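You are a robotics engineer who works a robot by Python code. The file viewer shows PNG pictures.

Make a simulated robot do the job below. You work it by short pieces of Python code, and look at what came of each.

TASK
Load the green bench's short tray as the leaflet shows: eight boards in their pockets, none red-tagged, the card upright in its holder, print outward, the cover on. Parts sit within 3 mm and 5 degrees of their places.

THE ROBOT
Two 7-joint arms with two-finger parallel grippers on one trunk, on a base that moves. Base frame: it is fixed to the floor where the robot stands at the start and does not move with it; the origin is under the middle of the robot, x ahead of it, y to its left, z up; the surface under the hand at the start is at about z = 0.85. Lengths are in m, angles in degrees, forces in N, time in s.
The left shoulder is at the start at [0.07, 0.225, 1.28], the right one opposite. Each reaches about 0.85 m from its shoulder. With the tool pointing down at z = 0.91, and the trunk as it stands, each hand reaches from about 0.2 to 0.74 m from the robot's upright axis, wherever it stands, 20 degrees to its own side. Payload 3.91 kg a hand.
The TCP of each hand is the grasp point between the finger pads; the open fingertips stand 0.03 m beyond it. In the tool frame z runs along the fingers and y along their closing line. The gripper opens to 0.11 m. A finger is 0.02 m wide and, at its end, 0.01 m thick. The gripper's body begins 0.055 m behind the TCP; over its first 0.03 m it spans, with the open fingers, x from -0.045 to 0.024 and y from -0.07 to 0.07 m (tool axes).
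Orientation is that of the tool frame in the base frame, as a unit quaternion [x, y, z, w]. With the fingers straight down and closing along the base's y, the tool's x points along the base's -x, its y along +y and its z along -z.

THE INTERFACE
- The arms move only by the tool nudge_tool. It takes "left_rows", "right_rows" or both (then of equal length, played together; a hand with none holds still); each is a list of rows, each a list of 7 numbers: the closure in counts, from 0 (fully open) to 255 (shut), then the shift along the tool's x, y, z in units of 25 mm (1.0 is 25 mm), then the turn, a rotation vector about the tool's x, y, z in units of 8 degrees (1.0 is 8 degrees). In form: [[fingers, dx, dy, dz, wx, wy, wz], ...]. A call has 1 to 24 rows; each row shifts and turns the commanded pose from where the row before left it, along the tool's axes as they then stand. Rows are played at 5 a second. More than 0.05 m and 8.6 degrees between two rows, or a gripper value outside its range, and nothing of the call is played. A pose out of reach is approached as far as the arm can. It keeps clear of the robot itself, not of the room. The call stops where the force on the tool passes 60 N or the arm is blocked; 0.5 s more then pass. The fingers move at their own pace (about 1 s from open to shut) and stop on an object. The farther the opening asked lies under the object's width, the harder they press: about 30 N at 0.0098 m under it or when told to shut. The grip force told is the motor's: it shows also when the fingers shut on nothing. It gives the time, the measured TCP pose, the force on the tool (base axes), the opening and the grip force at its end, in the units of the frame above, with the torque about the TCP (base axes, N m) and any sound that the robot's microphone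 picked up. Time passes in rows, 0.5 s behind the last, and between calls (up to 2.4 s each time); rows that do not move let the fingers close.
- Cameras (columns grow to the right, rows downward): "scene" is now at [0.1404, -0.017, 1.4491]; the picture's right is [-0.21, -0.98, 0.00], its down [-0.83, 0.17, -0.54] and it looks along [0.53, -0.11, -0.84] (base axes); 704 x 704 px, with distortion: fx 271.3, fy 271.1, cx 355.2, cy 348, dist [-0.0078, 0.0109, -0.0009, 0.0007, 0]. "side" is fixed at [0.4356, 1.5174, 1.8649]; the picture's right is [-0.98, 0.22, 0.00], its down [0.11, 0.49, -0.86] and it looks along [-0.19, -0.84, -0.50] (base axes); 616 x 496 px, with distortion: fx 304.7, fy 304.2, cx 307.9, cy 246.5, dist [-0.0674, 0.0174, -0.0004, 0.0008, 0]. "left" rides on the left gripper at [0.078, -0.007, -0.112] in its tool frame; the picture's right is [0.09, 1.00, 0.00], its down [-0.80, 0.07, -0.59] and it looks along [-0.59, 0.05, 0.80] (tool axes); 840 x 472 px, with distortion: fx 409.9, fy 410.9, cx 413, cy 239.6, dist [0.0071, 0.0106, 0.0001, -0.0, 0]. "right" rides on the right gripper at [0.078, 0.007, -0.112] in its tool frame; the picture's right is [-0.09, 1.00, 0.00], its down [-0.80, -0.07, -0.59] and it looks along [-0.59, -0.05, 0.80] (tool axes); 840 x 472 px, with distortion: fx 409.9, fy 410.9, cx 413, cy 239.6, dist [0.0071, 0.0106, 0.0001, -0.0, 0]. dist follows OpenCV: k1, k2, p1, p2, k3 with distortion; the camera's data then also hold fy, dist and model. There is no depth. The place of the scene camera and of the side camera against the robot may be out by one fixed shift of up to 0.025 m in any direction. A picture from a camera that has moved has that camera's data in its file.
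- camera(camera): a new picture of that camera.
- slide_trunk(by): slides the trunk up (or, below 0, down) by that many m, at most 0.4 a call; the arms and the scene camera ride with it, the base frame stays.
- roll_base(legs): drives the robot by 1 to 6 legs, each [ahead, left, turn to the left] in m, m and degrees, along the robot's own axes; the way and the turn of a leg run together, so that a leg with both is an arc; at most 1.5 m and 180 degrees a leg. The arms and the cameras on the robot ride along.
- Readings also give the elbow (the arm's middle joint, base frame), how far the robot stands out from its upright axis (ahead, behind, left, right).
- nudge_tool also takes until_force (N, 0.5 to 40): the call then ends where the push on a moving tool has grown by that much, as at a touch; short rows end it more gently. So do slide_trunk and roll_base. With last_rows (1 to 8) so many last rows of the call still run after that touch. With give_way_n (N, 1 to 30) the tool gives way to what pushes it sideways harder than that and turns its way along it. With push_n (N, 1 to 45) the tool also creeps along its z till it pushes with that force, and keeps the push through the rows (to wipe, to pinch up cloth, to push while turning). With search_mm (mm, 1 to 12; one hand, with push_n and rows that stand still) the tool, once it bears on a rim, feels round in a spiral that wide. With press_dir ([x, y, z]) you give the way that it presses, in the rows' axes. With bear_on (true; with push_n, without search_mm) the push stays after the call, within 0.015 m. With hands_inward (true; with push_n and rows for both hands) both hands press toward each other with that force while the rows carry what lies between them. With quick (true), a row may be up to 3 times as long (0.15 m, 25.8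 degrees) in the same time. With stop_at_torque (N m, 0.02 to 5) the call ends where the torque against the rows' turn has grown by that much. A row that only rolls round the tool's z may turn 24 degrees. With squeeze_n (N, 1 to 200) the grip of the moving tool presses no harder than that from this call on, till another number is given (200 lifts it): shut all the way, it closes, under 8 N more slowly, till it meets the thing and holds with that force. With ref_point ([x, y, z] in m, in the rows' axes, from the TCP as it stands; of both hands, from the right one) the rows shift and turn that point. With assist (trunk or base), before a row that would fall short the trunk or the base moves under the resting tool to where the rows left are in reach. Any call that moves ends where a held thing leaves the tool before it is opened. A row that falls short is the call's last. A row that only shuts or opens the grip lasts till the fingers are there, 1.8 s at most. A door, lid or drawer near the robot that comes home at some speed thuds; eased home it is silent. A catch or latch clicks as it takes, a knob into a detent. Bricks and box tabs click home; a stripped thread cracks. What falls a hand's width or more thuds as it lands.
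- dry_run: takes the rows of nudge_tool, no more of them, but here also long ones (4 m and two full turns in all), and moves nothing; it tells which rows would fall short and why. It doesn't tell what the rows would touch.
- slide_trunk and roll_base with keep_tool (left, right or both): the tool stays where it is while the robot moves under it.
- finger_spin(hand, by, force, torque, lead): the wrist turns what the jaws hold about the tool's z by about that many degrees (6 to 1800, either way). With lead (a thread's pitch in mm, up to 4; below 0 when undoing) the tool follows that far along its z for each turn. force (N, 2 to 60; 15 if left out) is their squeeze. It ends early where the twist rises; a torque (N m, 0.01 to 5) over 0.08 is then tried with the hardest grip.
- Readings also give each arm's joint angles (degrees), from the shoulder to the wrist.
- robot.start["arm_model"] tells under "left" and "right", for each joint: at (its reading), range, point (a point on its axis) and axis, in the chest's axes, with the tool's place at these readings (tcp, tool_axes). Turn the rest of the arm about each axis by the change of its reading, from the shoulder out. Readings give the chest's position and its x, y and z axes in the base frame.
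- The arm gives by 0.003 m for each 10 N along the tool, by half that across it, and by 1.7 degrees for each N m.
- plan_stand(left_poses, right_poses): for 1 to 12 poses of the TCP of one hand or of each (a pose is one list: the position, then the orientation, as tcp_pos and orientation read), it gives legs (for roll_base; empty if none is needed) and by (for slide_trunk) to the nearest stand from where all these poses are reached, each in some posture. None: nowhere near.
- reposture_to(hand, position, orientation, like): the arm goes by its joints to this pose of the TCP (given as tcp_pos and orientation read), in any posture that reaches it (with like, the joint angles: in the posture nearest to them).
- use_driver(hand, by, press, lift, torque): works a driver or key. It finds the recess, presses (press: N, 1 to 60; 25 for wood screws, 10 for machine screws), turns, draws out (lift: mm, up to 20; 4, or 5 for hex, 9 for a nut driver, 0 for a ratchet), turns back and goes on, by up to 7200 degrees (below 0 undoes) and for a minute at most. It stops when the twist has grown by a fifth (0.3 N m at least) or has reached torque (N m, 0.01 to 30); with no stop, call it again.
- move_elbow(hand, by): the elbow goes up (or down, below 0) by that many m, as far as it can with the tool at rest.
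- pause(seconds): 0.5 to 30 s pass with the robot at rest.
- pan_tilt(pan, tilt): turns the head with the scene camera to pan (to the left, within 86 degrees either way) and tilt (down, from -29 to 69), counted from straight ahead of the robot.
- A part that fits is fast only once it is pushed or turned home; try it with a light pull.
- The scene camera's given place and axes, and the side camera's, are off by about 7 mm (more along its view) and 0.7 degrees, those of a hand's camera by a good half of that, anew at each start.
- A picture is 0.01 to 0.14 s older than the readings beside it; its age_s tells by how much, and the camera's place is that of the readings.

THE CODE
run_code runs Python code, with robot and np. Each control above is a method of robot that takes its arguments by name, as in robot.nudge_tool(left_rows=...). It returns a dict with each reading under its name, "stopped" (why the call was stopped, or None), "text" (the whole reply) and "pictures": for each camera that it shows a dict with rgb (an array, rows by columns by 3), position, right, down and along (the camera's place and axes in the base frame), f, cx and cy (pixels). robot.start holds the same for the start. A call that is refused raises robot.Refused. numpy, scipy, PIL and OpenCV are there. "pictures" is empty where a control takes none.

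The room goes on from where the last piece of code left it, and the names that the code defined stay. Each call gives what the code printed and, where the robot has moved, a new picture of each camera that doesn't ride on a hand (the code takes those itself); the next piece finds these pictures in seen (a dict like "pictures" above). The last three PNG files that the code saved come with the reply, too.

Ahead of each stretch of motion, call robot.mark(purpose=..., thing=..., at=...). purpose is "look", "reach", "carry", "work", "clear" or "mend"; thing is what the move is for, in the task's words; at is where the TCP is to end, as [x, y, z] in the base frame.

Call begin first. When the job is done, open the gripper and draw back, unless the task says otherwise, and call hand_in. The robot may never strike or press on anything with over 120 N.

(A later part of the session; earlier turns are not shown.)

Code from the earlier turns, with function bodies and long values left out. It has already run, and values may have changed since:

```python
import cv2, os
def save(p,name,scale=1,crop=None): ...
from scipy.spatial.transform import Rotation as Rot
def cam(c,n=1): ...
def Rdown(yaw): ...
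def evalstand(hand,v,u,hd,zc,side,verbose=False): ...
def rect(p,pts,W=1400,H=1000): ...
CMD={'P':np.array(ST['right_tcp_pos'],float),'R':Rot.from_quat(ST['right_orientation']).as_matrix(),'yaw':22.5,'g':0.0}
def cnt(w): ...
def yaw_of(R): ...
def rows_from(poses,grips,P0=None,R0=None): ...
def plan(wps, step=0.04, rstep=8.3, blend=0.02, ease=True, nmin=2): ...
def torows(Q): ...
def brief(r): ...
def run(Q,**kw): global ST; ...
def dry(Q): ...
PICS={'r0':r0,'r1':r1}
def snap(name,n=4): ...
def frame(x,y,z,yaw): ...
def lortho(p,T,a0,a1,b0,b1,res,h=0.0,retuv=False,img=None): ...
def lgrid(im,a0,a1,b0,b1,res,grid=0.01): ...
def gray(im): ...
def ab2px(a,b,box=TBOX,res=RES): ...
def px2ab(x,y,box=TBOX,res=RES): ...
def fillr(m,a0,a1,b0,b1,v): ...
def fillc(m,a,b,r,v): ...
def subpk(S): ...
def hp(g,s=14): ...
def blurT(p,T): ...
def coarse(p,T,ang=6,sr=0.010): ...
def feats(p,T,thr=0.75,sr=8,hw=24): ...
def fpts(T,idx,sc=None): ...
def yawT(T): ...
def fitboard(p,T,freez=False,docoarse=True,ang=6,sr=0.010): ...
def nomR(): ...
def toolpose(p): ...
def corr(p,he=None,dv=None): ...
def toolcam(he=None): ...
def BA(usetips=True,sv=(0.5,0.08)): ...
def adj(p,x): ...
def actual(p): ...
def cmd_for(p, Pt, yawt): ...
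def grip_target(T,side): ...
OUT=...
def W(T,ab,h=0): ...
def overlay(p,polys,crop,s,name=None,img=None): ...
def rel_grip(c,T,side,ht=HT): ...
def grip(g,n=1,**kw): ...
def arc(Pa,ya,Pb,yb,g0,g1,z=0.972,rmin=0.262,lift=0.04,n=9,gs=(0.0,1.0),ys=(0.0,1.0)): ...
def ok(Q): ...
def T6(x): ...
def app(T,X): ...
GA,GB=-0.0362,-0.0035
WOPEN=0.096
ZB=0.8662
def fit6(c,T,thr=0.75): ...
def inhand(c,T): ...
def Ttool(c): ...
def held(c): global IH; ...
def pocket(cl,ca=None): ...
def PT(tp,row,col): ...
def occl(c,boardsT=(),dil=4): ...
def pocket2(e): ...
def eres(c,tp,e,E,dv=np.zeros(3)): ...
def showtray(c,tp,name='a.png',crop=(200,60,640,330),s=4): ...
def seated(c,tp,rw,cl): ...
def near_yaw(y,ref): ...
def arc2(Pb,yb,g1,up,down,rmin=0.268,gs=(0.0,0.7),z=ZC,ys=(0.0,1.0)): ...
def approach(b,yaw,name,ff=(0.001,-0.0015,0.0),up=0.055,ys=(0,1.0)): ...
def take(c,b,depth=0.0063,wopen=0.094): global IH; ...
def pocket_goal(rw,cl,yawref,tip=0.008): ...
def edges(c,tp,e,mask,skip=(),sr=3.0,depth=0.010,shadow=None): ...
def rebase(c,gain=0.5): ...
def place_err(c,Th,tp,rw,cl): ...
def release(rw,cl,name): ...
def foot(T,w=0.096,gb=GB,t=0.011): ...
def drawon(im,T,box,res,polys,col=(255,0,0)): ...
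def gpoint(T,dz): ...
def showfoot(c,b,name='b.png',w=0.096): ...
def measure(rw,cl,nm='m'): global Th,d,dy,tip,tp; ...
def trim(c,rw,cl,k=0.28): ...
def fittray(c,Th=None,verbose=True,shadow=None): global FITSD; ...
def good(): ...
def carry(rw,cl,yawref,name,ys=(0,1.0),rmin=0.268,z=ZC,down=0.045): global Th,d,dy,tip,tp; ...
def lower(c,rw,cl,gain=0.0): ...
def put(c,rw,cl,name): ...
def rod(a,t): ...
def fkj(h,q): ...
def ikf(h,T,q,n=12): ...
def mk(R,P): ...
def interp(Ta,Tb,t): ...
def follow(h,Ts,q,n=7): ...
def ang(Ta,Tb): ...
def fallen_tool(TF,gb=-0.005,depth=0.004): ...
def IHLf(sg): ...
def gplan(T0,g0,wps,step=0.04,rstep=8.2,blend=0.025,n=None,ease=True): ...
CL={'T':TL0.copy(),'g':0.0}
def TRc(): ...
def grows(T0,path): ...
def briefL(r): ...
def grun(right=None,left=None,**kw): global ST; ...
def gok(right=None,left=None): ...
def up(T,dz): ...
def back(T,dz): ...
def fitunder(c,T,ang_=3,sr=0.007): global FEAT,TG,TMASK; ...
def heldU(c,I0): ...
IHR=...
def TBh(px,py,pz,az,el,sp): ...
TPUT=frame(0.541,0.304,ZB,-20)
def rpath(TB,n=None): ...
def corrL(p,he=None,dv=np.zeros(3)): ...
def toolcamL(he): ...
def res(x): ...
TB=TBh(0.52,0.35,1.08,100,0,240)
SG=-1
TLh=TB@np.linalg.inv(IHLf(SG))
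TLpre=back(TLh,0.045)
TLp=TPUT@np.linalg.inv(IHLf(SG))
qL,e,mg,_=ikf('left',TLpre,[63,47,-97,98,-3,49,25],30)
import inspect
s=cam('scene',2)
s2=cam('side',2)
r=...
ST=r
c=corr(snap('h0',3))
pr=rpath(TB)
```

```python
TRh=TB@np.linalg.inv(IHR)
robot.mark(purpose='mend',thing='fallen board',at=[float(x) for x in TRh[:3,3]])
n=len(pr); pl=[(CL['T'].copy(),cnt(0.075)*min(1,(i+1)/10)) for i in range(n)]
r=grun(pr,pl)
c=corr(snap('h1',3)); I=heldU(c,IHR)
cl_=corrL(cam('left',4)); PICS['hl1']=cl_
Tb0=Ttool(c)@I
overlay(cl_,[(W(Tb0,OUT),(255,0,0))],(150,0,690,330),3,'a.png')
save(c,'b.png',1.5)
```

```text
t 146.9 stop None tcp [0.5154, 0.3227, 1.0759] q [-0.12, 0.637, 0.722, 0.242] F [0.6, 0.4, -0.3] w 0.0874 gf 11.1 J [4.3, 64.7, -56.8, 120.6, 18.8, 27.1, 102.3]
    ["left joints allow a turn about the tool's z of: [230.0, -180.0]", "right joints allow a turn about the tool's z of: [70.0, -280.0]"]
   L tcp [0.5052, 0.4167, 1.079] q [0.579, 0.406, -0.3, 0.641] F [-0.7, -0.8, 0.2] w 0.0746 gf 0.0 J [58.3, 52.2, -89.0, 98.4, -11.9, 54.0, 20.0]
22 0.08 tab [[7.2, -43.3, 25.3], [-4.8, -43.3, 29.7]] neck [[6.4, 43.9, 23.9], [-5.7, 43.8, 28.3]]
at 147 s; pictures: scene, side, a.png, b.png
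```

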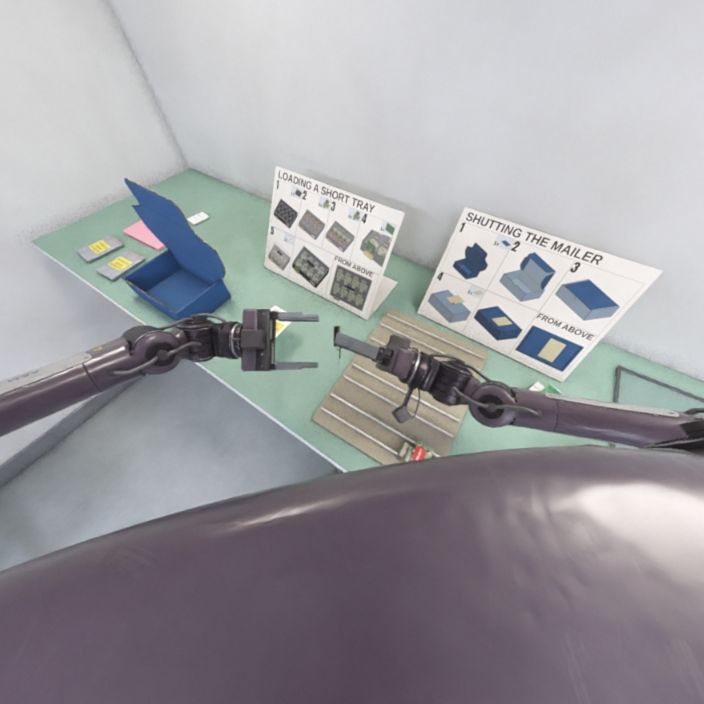

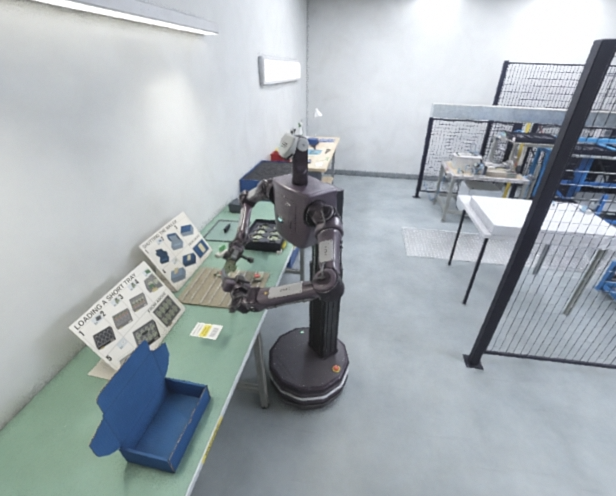

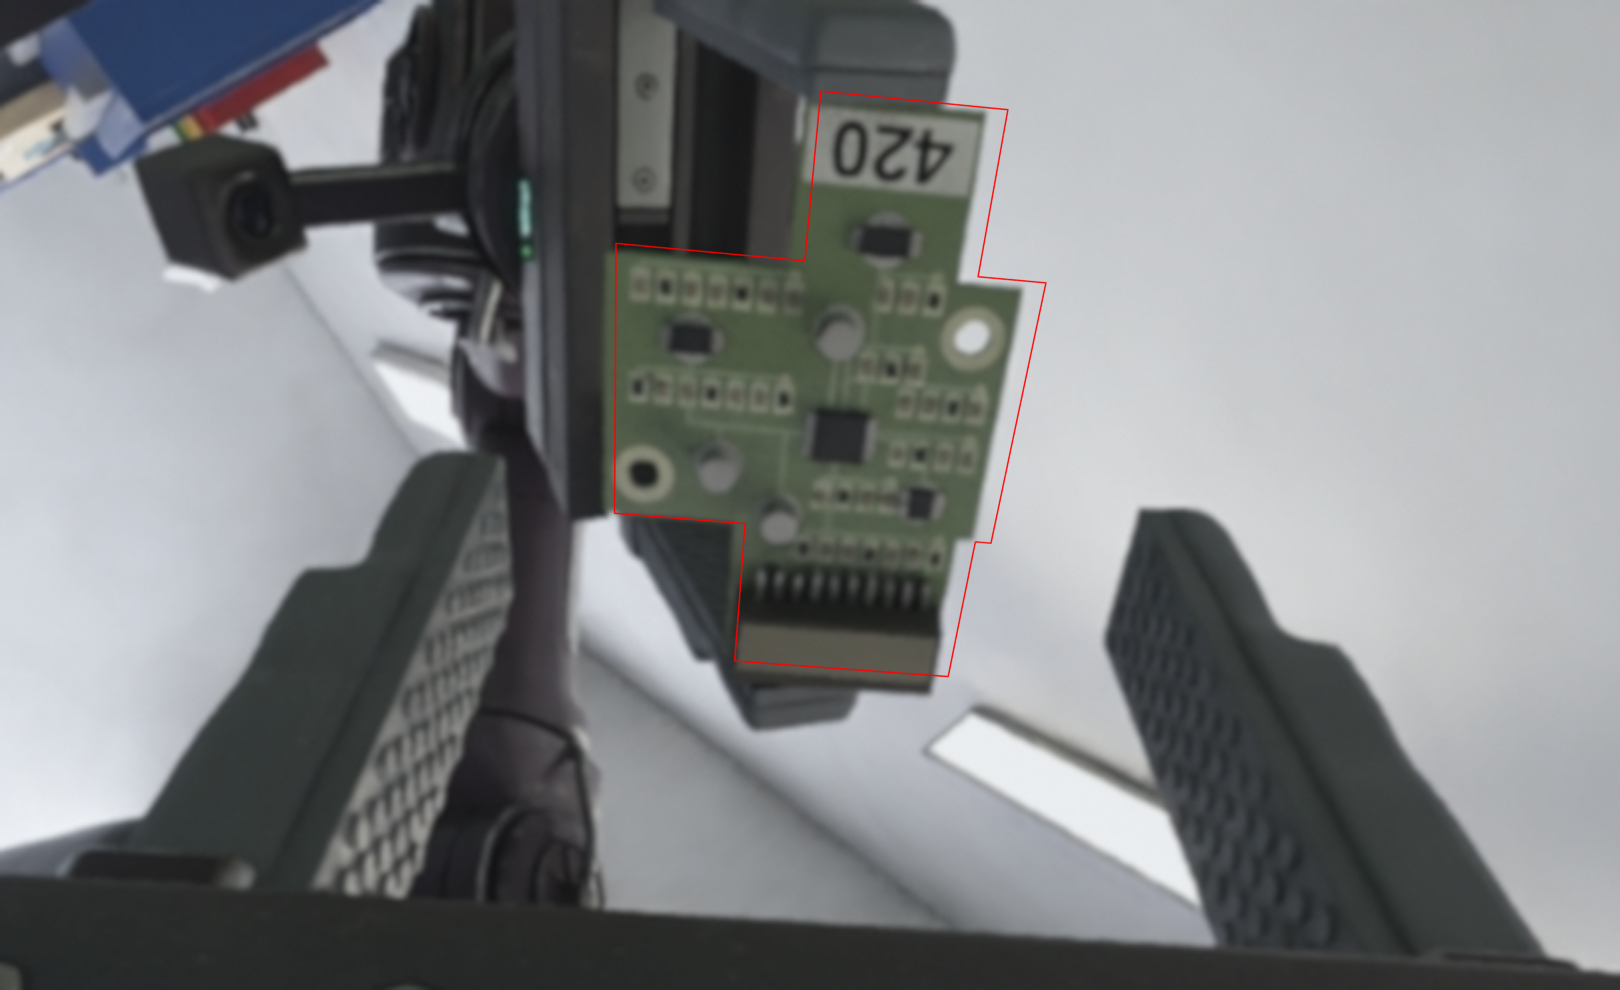

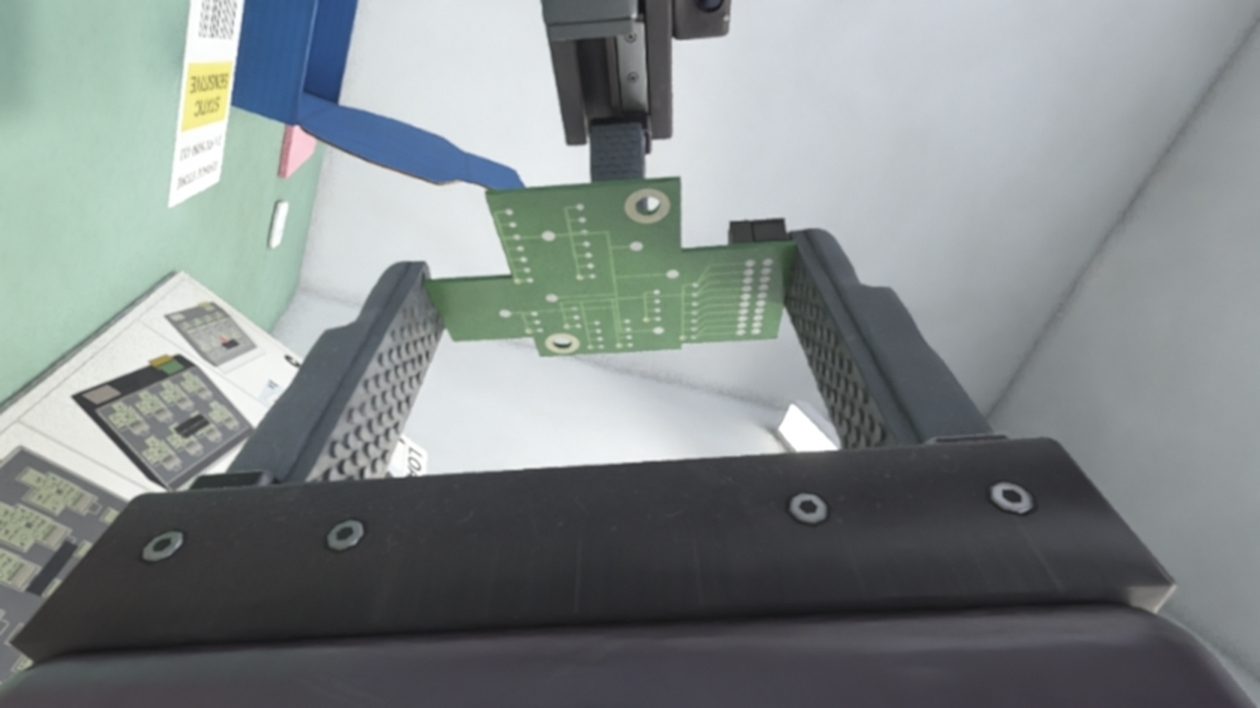

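```python
T,F,e=fitboard(cl_,Tb0,freez=True,ang=4,sr=0.006); print(len(F),e)
T,n_,e=fit6(cl_,T); print(n_,e)
Tb1=T
IL=np.linalg.inv(Ttool(cl_))@T; print(IL); print('target',IHLf(SG))
D=np.linalg.inv(Tb0)@T; print('vs right est', D[:3,3]*1e3, Rot.from_matrix(D[:3,:3]).as_rotvec()*57.3)
print('OUT',OUT)
print('out in left tool mm\n',(W(IL,OUT)*1e3).round(1))
def fingers(Tt,w):
    out=[]
    for s in (-1,1):
        out.append((app(Tt,[[-0.01,s*w/2,0.03],[0.01,s*w/2,0.03],[0.01,s*w/2,-0.02],[-0.01,s*w/2,-0.02]]),(0,255,255)))
    return out
overlay(cl_,[(W(T,OUT),(255,0,0))]+fingers(Ttool(cl_),ST['left_width']),(150,0,690,330),3,'a.png')
print(Ttool(cl_),CL['T'])
```

```text
16 0.20038969884539296
16 0.17208358507376692
[[-0.9999  0.0041 -0.0154 -0.0365]
 [ 0.0041  1.     -0.003   0.0076]
 [ 0.0153 -0.003  -0.9999  0.0716]
 [ 0.      0.      0.      1.    ]]
target [[-1.      0.      0.     -0.036 ]
 [ 0.      1.      0.      0.0089]
 [ 0.      0.     -1.      0.023 ]
 [ 0.      0.      0.      1.    ]]
vs right est [ 1.6729 -1.6102 -3.5174] [0.2153 0.8583 0.3821]
OUT [[ 0.0075  0.0182]
 [ 0.0075 -0.0182]
 [-0.0183 -0.0182]
 [-0.0183 -0.0385]
 [-0.0588 -0.0385]
 [-0.0588 -0.0128]
 [-0.0797 -0.0128]
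 [-0.0797  0.0112]
 [-0.0588  0.0112]
 [-0.0588  0.0207]
 [-0.0183  0.0207]
 [-0.0183  0.0182]]
out in left tool mm
 [[-43.9  25.8  71.7]
 [-44.1 -10.6  71.8]
 [-18.3 -10.7  71.4]
 [-18.4 -31.   71.4]
 [ 22.1 -31.1  70.8]
 [ 22.2  -5.4  70.7]
 [ 43.1  -5.5  70.4]
 [ 43.2  18.5  70.4]
 [ 22.3  18.6  70.7]
 [ 22.4  28.1  70.6]
 [-18.1  28.2  71.3]
 [-18.1  25.7  71.3]]
[[ 0.4908  0.8539  0.1734  0.5052]
 [ 0.0844  0.1516 -0.9848  0.4174]
 [-0.8672  0.498   0.0023  1.0784]
 [ 0.      0.      0.      1.    ]] [[ 0.4924  0.8529  0.1736  0.5056]
 [ 0.0868  0.1504 -0.9848  0.4165]
 [-0.866   0.5     0.      1.0787]
 [ 0.      0.      0.      1.    ]]
at 147 s; pictures: a.png
```

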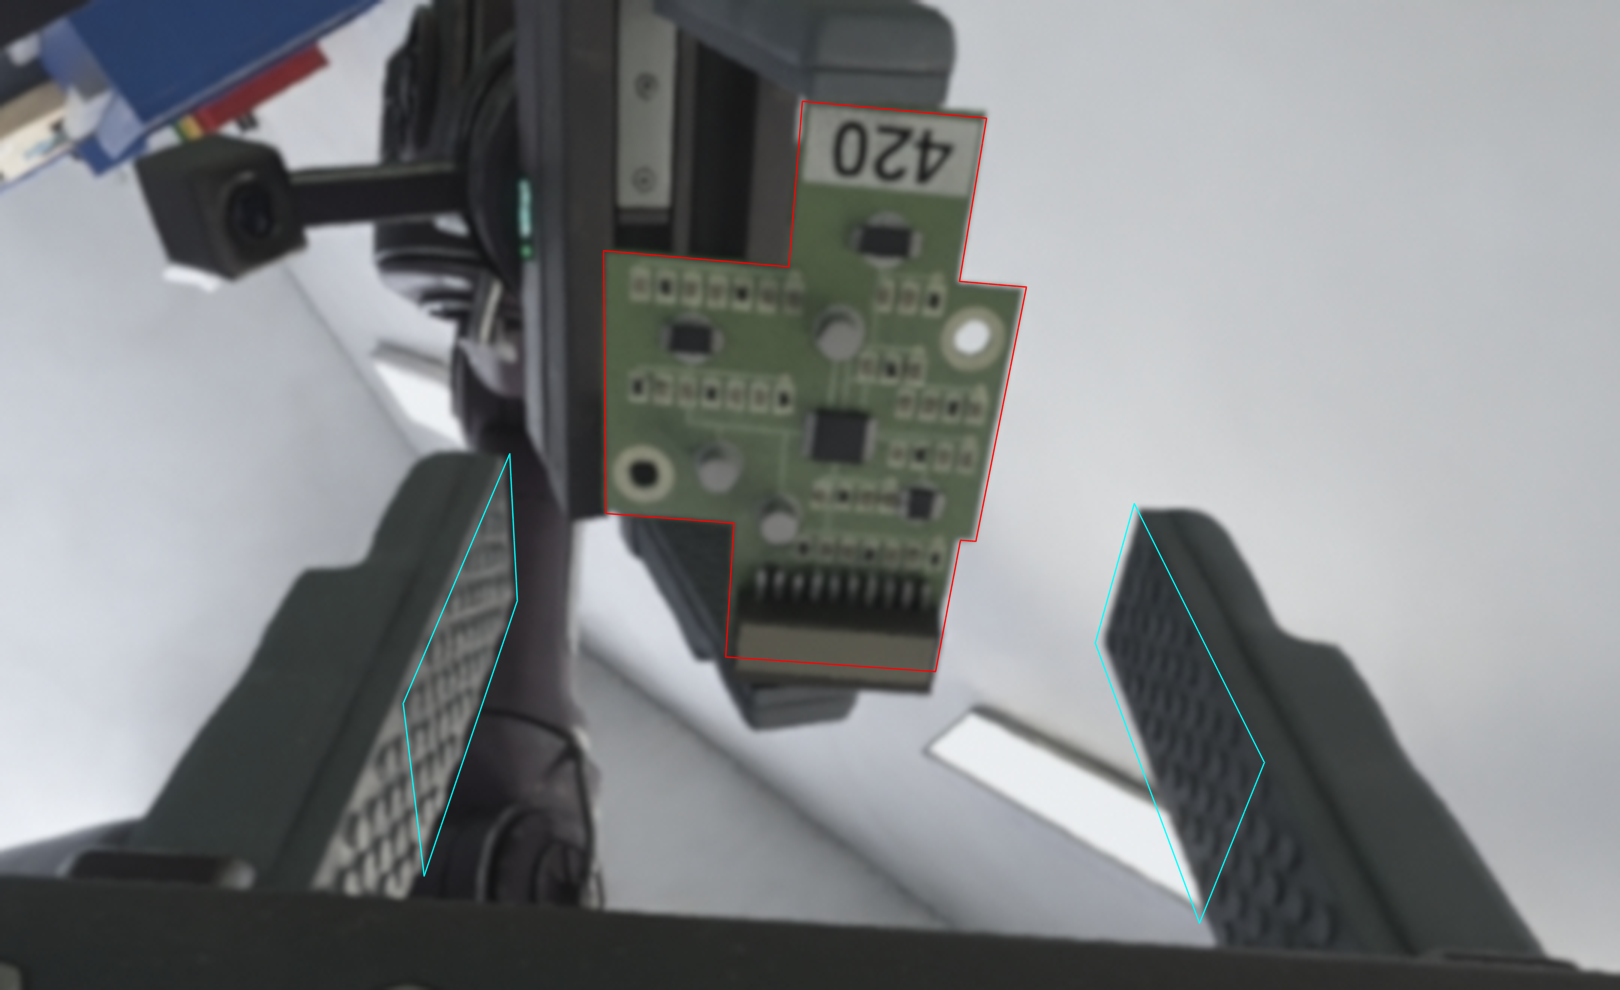

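```python
CL['T']=mk(Rot.from_matrix([cl_['Rt'],CL['T'][:3,:3]]).mean().as_matrix(),cl_['P'])
TLg=CL['T']@IL@np.linalg.inv(IHLf(SG))
robot.mark(purpose='mend',thing='fallen board',at=[float(x) for x in TLg[:3,3]])
pl=gplan(CL['T'],CL['g'],[(back(TLg,0.02),cnt(0.070)),(TLg,cnt(0.070))],step=0.012,blend=0.005)
r=grun(None,pl,until_force=4)
cl_=corrL(cam('left',4)); PICS['hl2']=cl_
T,F,e=fitboard(cl_,Ttool(cl_)@IHLf(SG),freez=True,ang=3,sr=0.005); T,n_,e=fit6(cl_,T); print(n_,e)
IL=np.linalg.inv(Ttool(cl_))@T; print(IL); print((W(IL,OUT)*1e3).round(1)[[3,4,9,10]])
overlay(cl_,[(W(T,OUT),(255,0,0))]+fingers(Ttool(cl_),ST['left_width']),(150,0,690,330),3,'a.png')
c=corr(snap('h2',3)); I=heldU(c,IHR); save(c,'b.png',1.5)
```

```text
t 149.2 stop None tcp [0.5156, 0.3226, 1.0761] q [-0.12, 0.637, 0.722, 0.242] F [-0.1, -0.3, 0.2] w 0.0874 gf 11.1 J [4.4, 64.7, -56.7, 120.7, 18.8, 27.1, 102.3]
    ["left joints allow a turn about the tool's z of: [220.0, -180.0]"]
   L tcp [0.512, 0.3687, 1.0803] q [0.581, 0.413, -0.298, 0.635] F [0.1, -0.2, 0.3] w 0.07 gf 0.1 J [57.2, 47.6, -88.4, 100.4, -11.9, 46.5, 20.8]
14 0.22714780734100187
[[-1.     -0.0021 -0.0012 -0.0358]
 [-0.0021  1.     -0.003   0.0087]
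 [ 0.0012 -0.003  -1.      0.0235]
 [ 0.      0.      0.      1.    ]]
[[-17.4 -29.8  23.6]
 [ 23.1 -29.7  23.6]
 [ 23.   29.5  23.4]
 [-17.5  29.4  23.4]]
22 0.09 tab [[7.2, -43.3, 25.3], [-4.8, -43.3, 29.7]] neck [[6.4, 43.9, 23.9], [-5.7, 43.8, 28.2]]
at 149 s; pictures: scene, side, a.png, b.png
```

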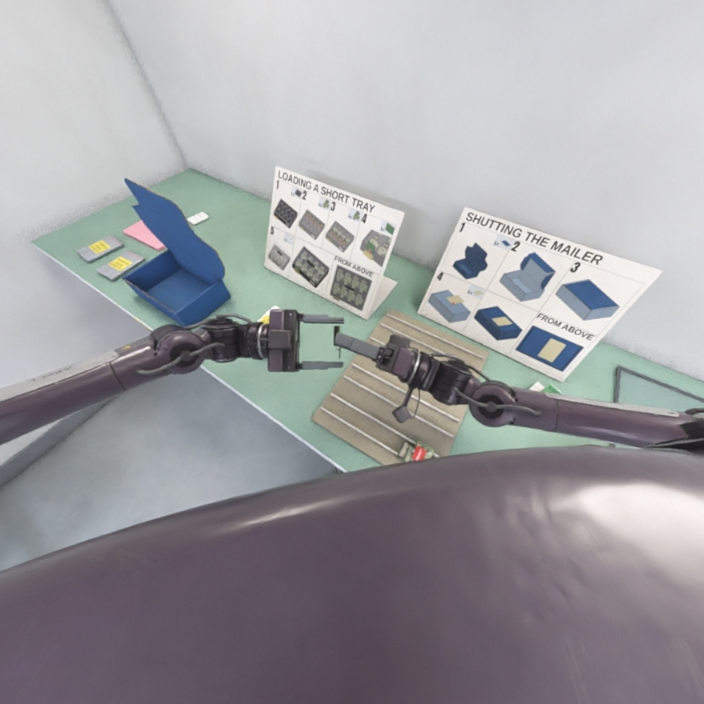

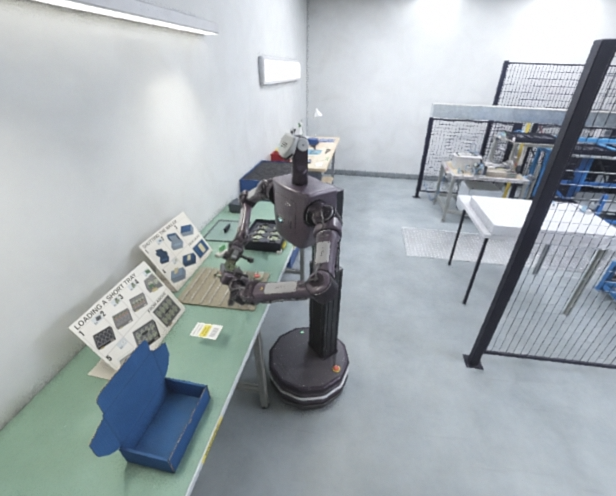

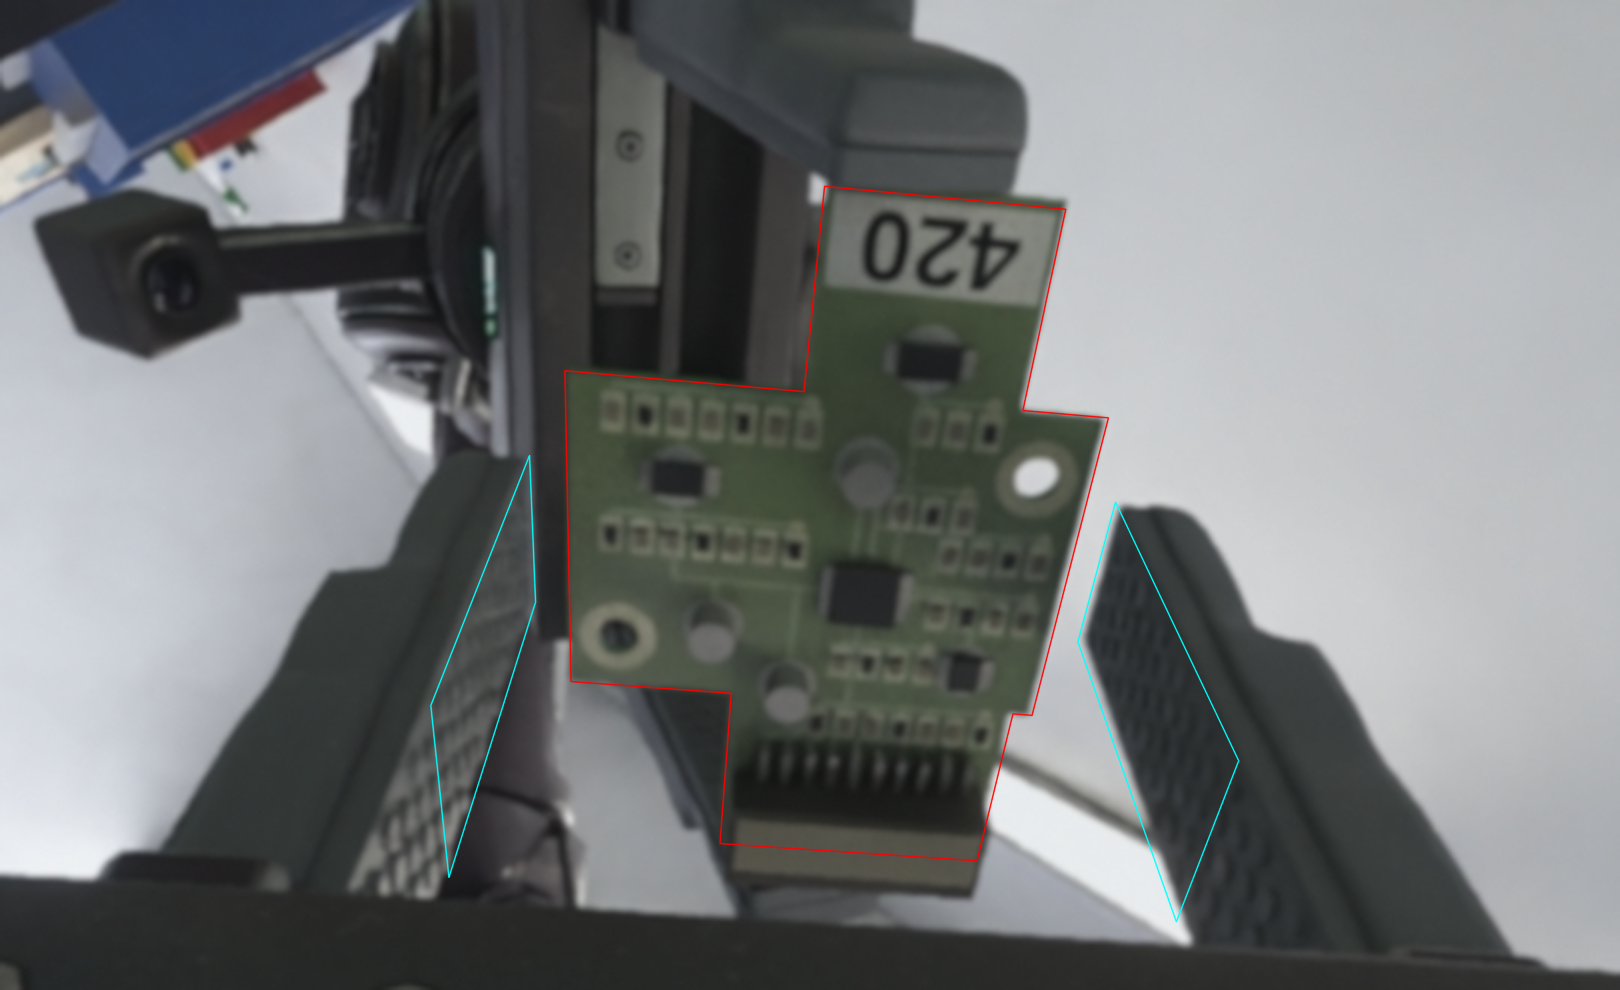

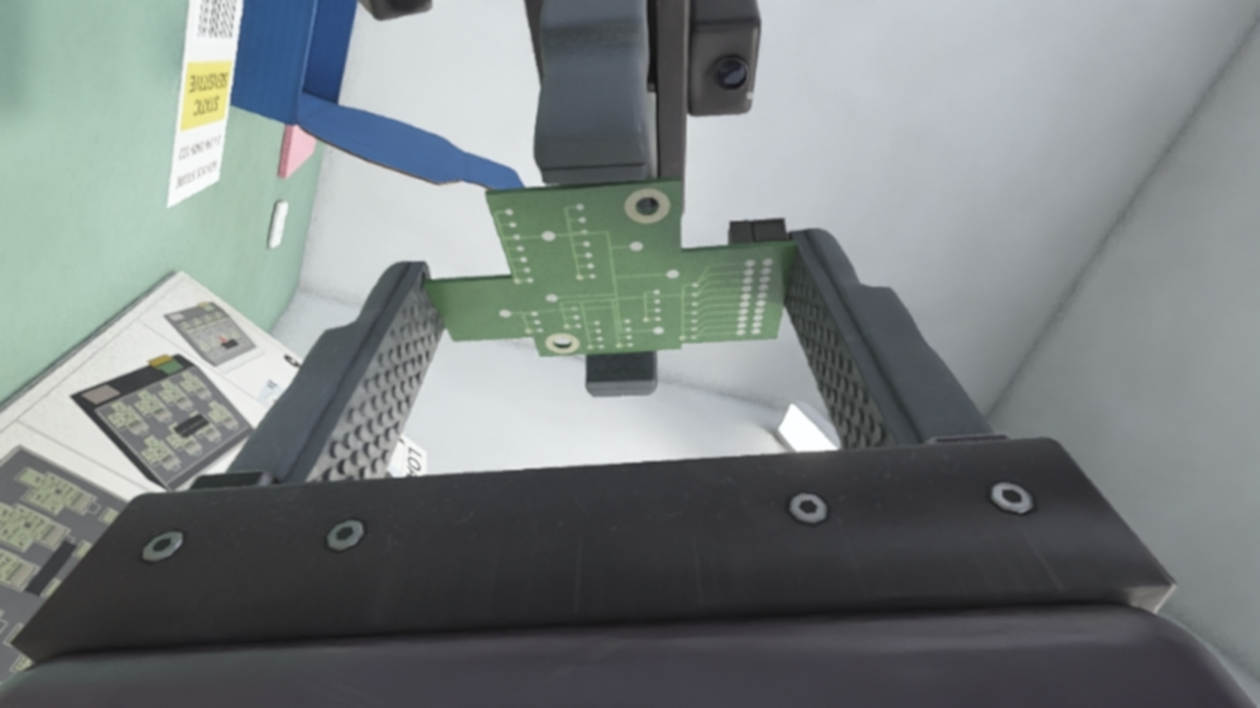

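```python
r=grun(None,[(CL['T'].copy(),255)],squeeze_n=12)
cl_=corrL(cam('left',4)); PICS['hl3']=cl_
T,F,e=fitboard(cl_,Ttool(cl_)@IL,freez=True,ang=3,sr=0.005); T,n_,e=fit6(cl_,T); print(n_,e)
IL=np.linalg.inv(Ttool(cl_))@T; print(IL); print((W(IL,OUT)*1e3).round(1)[[3,4,9,10]])
overlay(cl_,[(W(T,OUT),(255,0,0))]+fingers(Ttool(cl_),ST['left_width']),(150,0,690,330),3,'a.png')
c=corr(snap('h3',3)); I=heldU(c,IHR); save(c,'b.png',1.5)
```

```text
t 150.4 stop None tcp [0.5157, 0.3226, 1.0763] q [-0.12, 0.637, 0.722, 0.242] F [0.3, -0.9, 0.0] w 0.0874 gf 11.5 J [4.4, 64.7, -56.7, 120.7, 18.8, 27.1, 102.4]
    ["left joints allow a turn about the tool's z of: [220.0, -180.0]"]
   L tcp [0.5121, 0.3683, 1.0803] q [0.581, 0.412, -0.295, 0.636] F [0.0, -0.1, 0.2] w 0.0585 gf 10.4 J [57.3, 47.5, -88.4, 100.5, -11.9, 46.3, 20.5]
13 0.23352402063883032
[[-1.      0.002   0.0009 -0.036 ]
 [ 0.002   1.     -0.002   0.0091]
 [-0.0009 -0.002  -1.      0.023 ]
 [ 0.      0.      0.      1.    ]]
[[-17.8 -29.5  23.1]
 [ 22.7 -29.5  23.1]
 [ 22.8  29.7  23. ]
 [-17.7  29.7  23. ]]
21 0.11 tab [[7.2, -43.3, 25.3], [-4.8, -43.3, 29.7]] neck [[6.3, 43.9, 23.9], [-5.7, 43.8, 28.3]]
at 150 s; pictures: scene, side, a.png, b.png
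```

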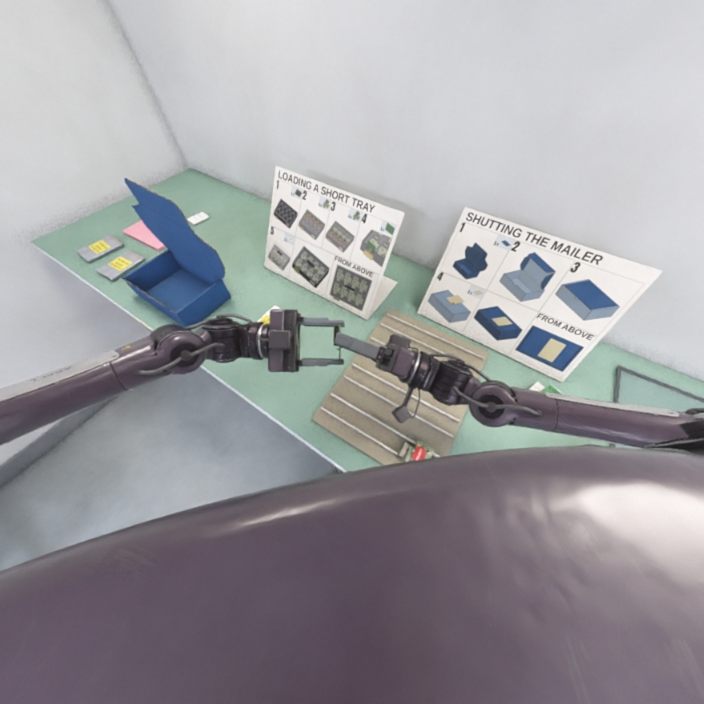

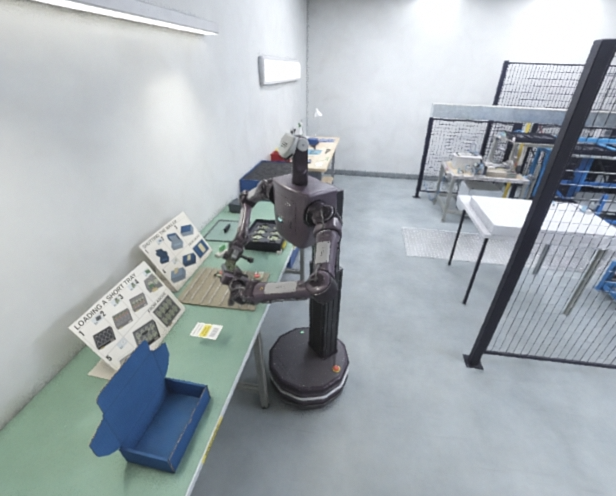

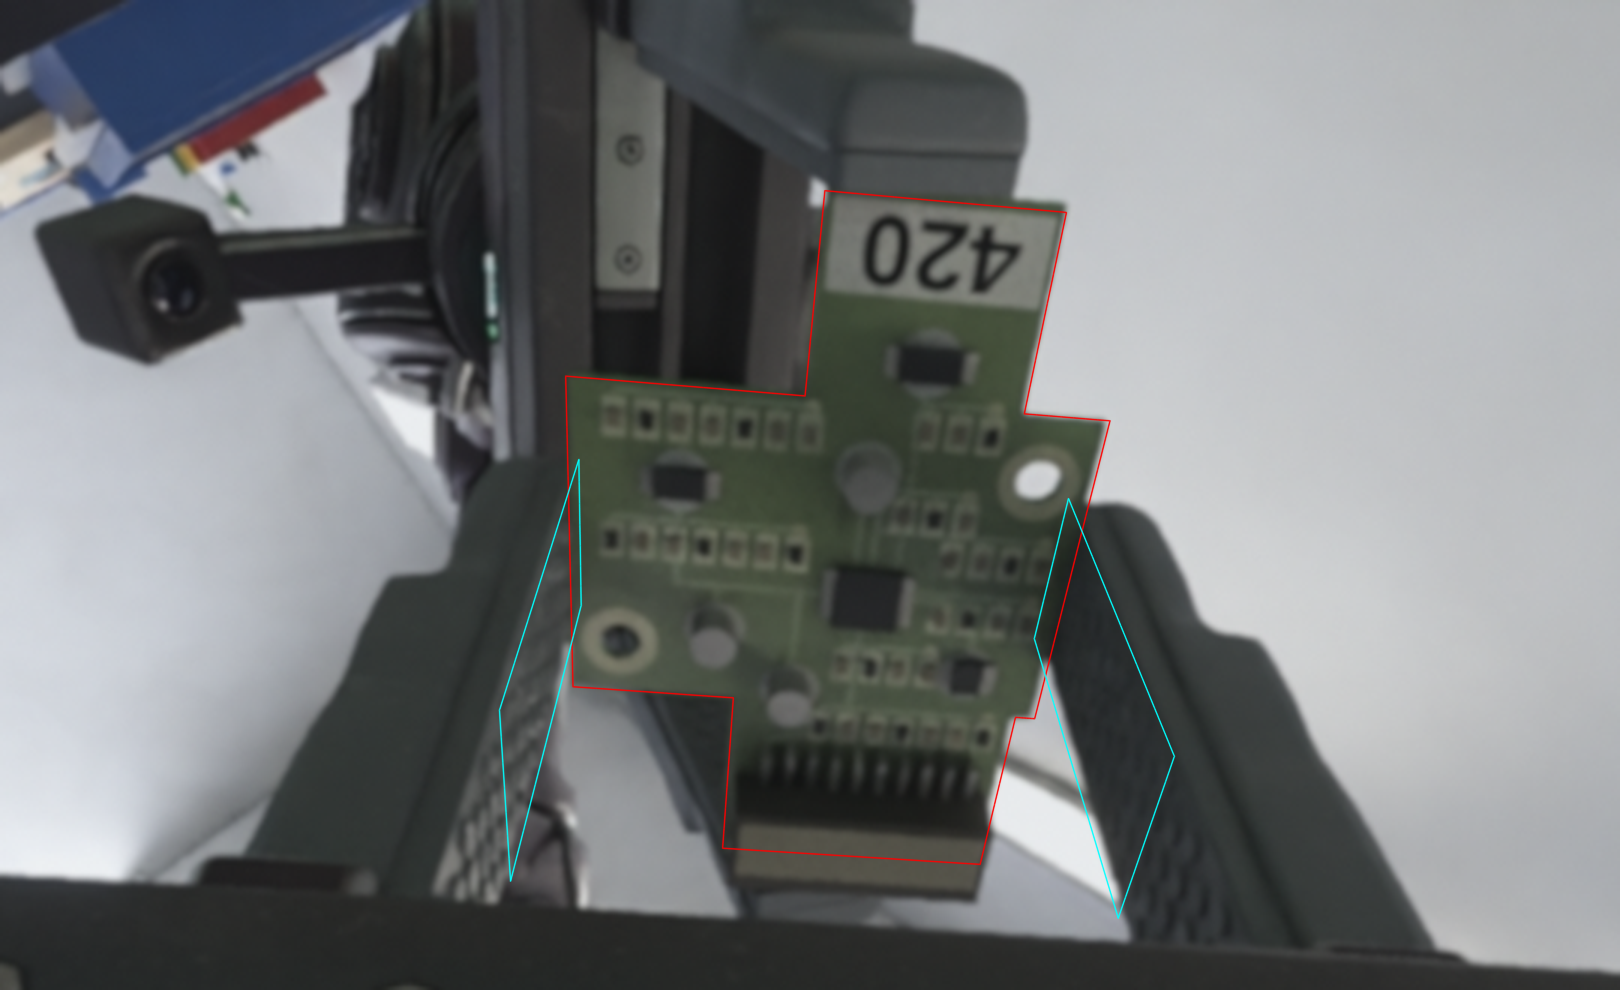

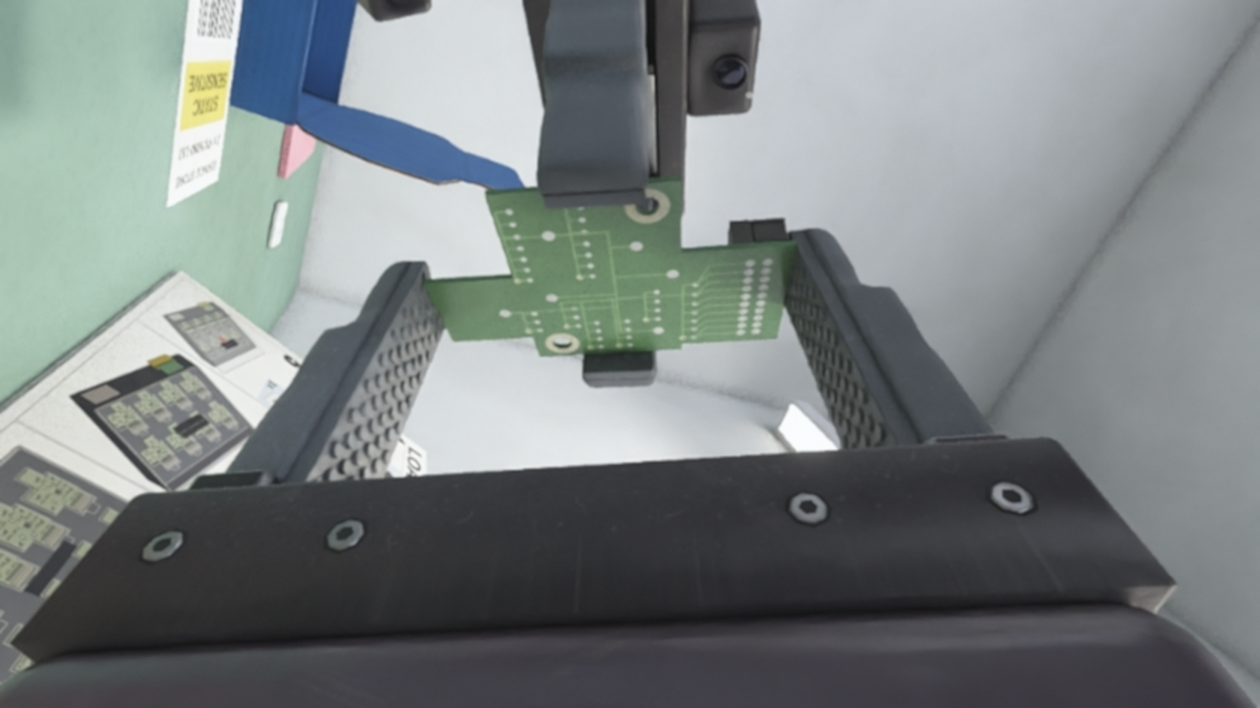

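```python
robot.mark(purpose='mend',thing='fallen board',at=[float(x) for x in CMD['P']])
r=grun([(TRc(),cnt(WOPEN))],None)
cl_=corrL(cam('left',4)); PICS['hl4']=cl_
def heldL(cl_):
    global IL
    T,F,e=fitboard(cl_,Ttool(cl_)@IL,freez=True,ang=3,sr=0.005); T,n_,e=fit6(cl_,T)
    IL=np.linalg.inv(Ttool(cl_))@T; print(n_,round(e,2),(W(IL,OUT)*1e3).round(1)[[3,4,9,10]].tolist()); return T
heldL(cl_)
TRw=mk(Rdown(-290),[0.52,0.07,1.0])
TLp=TPUT@np.linalg.inv(IL); TLa=up(TLp,0.018)
prr=gplan(TRc(),CMD['g'],[(back(TRc(),0.05),CMD['g']),(TRw,CMD['g'])],step=0.035,rstep=7.5,blend=0.04,n=20)
pll=[(CL['T'].copy(),255)]*3+gplan(CL['T'],255,[(up(TLa,0.05),255),(TLa,255)],step=0.03,rstep=7,blend=0.04,n=20)
print(len(prr),len(pll))
prr=prr+[prr[-1]]*(len(pll)-len(prr))
gok(prr,pll)
print(min(np.linalg.norm(a[0][:3,3]-b[0][:3,3]) for a,b in list(zip(prr,pll))[3:]))
```

```text
t 151.4 stop None tcp [0.5152, 0.3222, 1.076] q [-0.119, 0.637, 0.722, 0.241] F [0.6, 0.8, 0.2] w 0.0965 gf 0.0 J [4.3, 64.7, -56.7, 120.7, 18.9, 27.2, 102.4]
    ["right joints allow a turn about the tool's z of: [70.0, -280.0]"]
13 0.25 [[-17.8, -29.5, 23.0], [22.7, -29.5, 23.1], [22.8, 29.7, 23.0], [-17.7, 29.7, 23.0]]
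20 23
23 rows: every row is in reach
0.12024031656981693
at 151 s; pictures: scene, side
```

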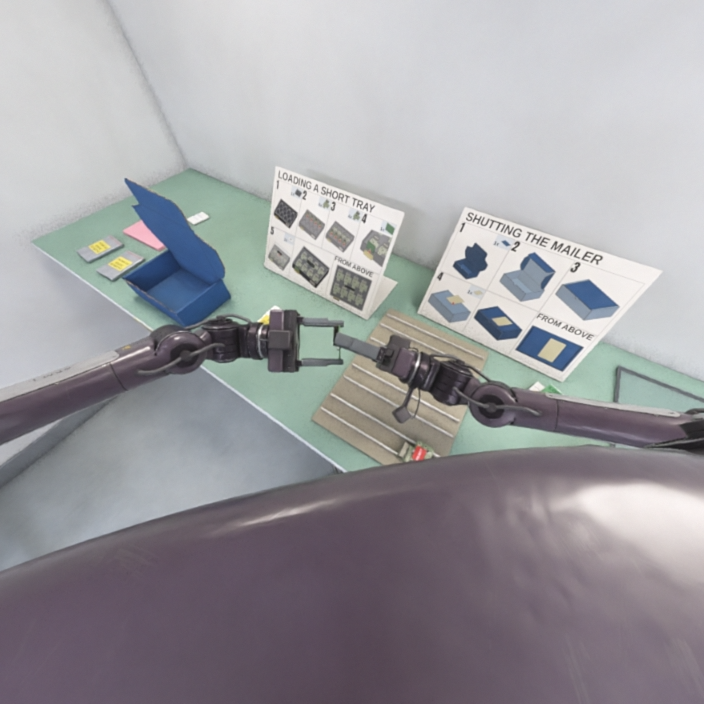

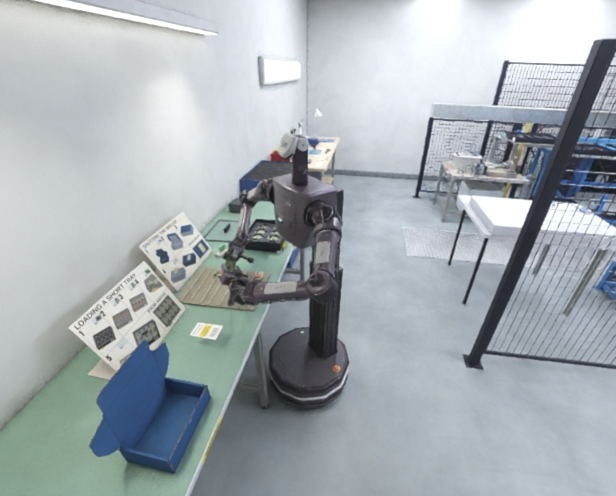

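```python
robot.mark(purpose='mend',thing='fallen board',at=[float(x) for x in TLa[:3,3]])
r=grun(prr,pll)
cl_=corrL(cam('left',4)); PICS['hl5']=cl_; T=heldL(cl_); print(T)
save(cl_,'a.png',1.8)
Tg=frame(T[0,3],T[1,3],ZB-0.0016,yawT(T))
box=(-0.12,0.05,-0.07,0.06); im=lortho(cl_,Tg,*box,0.0002)
ft=[]
for s in (-1,1):
    X=app(np.linalg.inv(Tg)@Ttool(cl_),[[-0.01,s*0.029,0.03],[0.01,s*0.029,0.03],[0.01,s*0.047,0.03],[-0.01,s*0.047,0.03]]); ft.append(X[:,:2])
for P_ in [OUT]+ft:
    cv2.polylines(im,[np.c_[(box[3]-P_[:,1])/0.0002,(box[1]-P_[:,0])/0.0002].round().astype(np.int32)],True,(255,0,0),1)
save(np.rot90(im,2).copy(),'b.png')
```

```text
t 156.6 stop None tcp [0.5201, 0.0694, 0.9987] q [-0.573, 0.819, 0.001, 0.001] F [0.1, 1.0, -0.7] w 0.0965 gf 0.1 J [39.7, 83.2, -52.9, 134.2, -84.0, -12.9, 90.9]
    ["left joints allow a turn about the tool's z of: [190.0, -40.0]", "right joints allow a turn about the tool's z of: [80.0, -260.0]"]
   L tcp [0.5041, 0.3072, 0.9096] q [0.176, 0.984, 0.0, -0.001] F [0.1, -0.3, 0.5] w 0.0585 gf 10.3 J [77.9, -2.6, -106.2, 82.9, -73.0, -10.2, 133.0]
17 0.33 [[-17.8, -29.4, 22.9], [22.7, -29.5, 23.2], [22.8, 29.7, 23.3], [-17.7, 29.8, 23.0]]
[[ 0.9399  0.3415 -0.0038  0.5396]
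 [-0.3415  0.9399  0.0037  0.304 ]
 [ 0.0048 -0.0022  1.      0.8846]
 [ 0.      0.      0.      1.    ]]
at 157 s; pictures: scene, side, a.png, b.png
```

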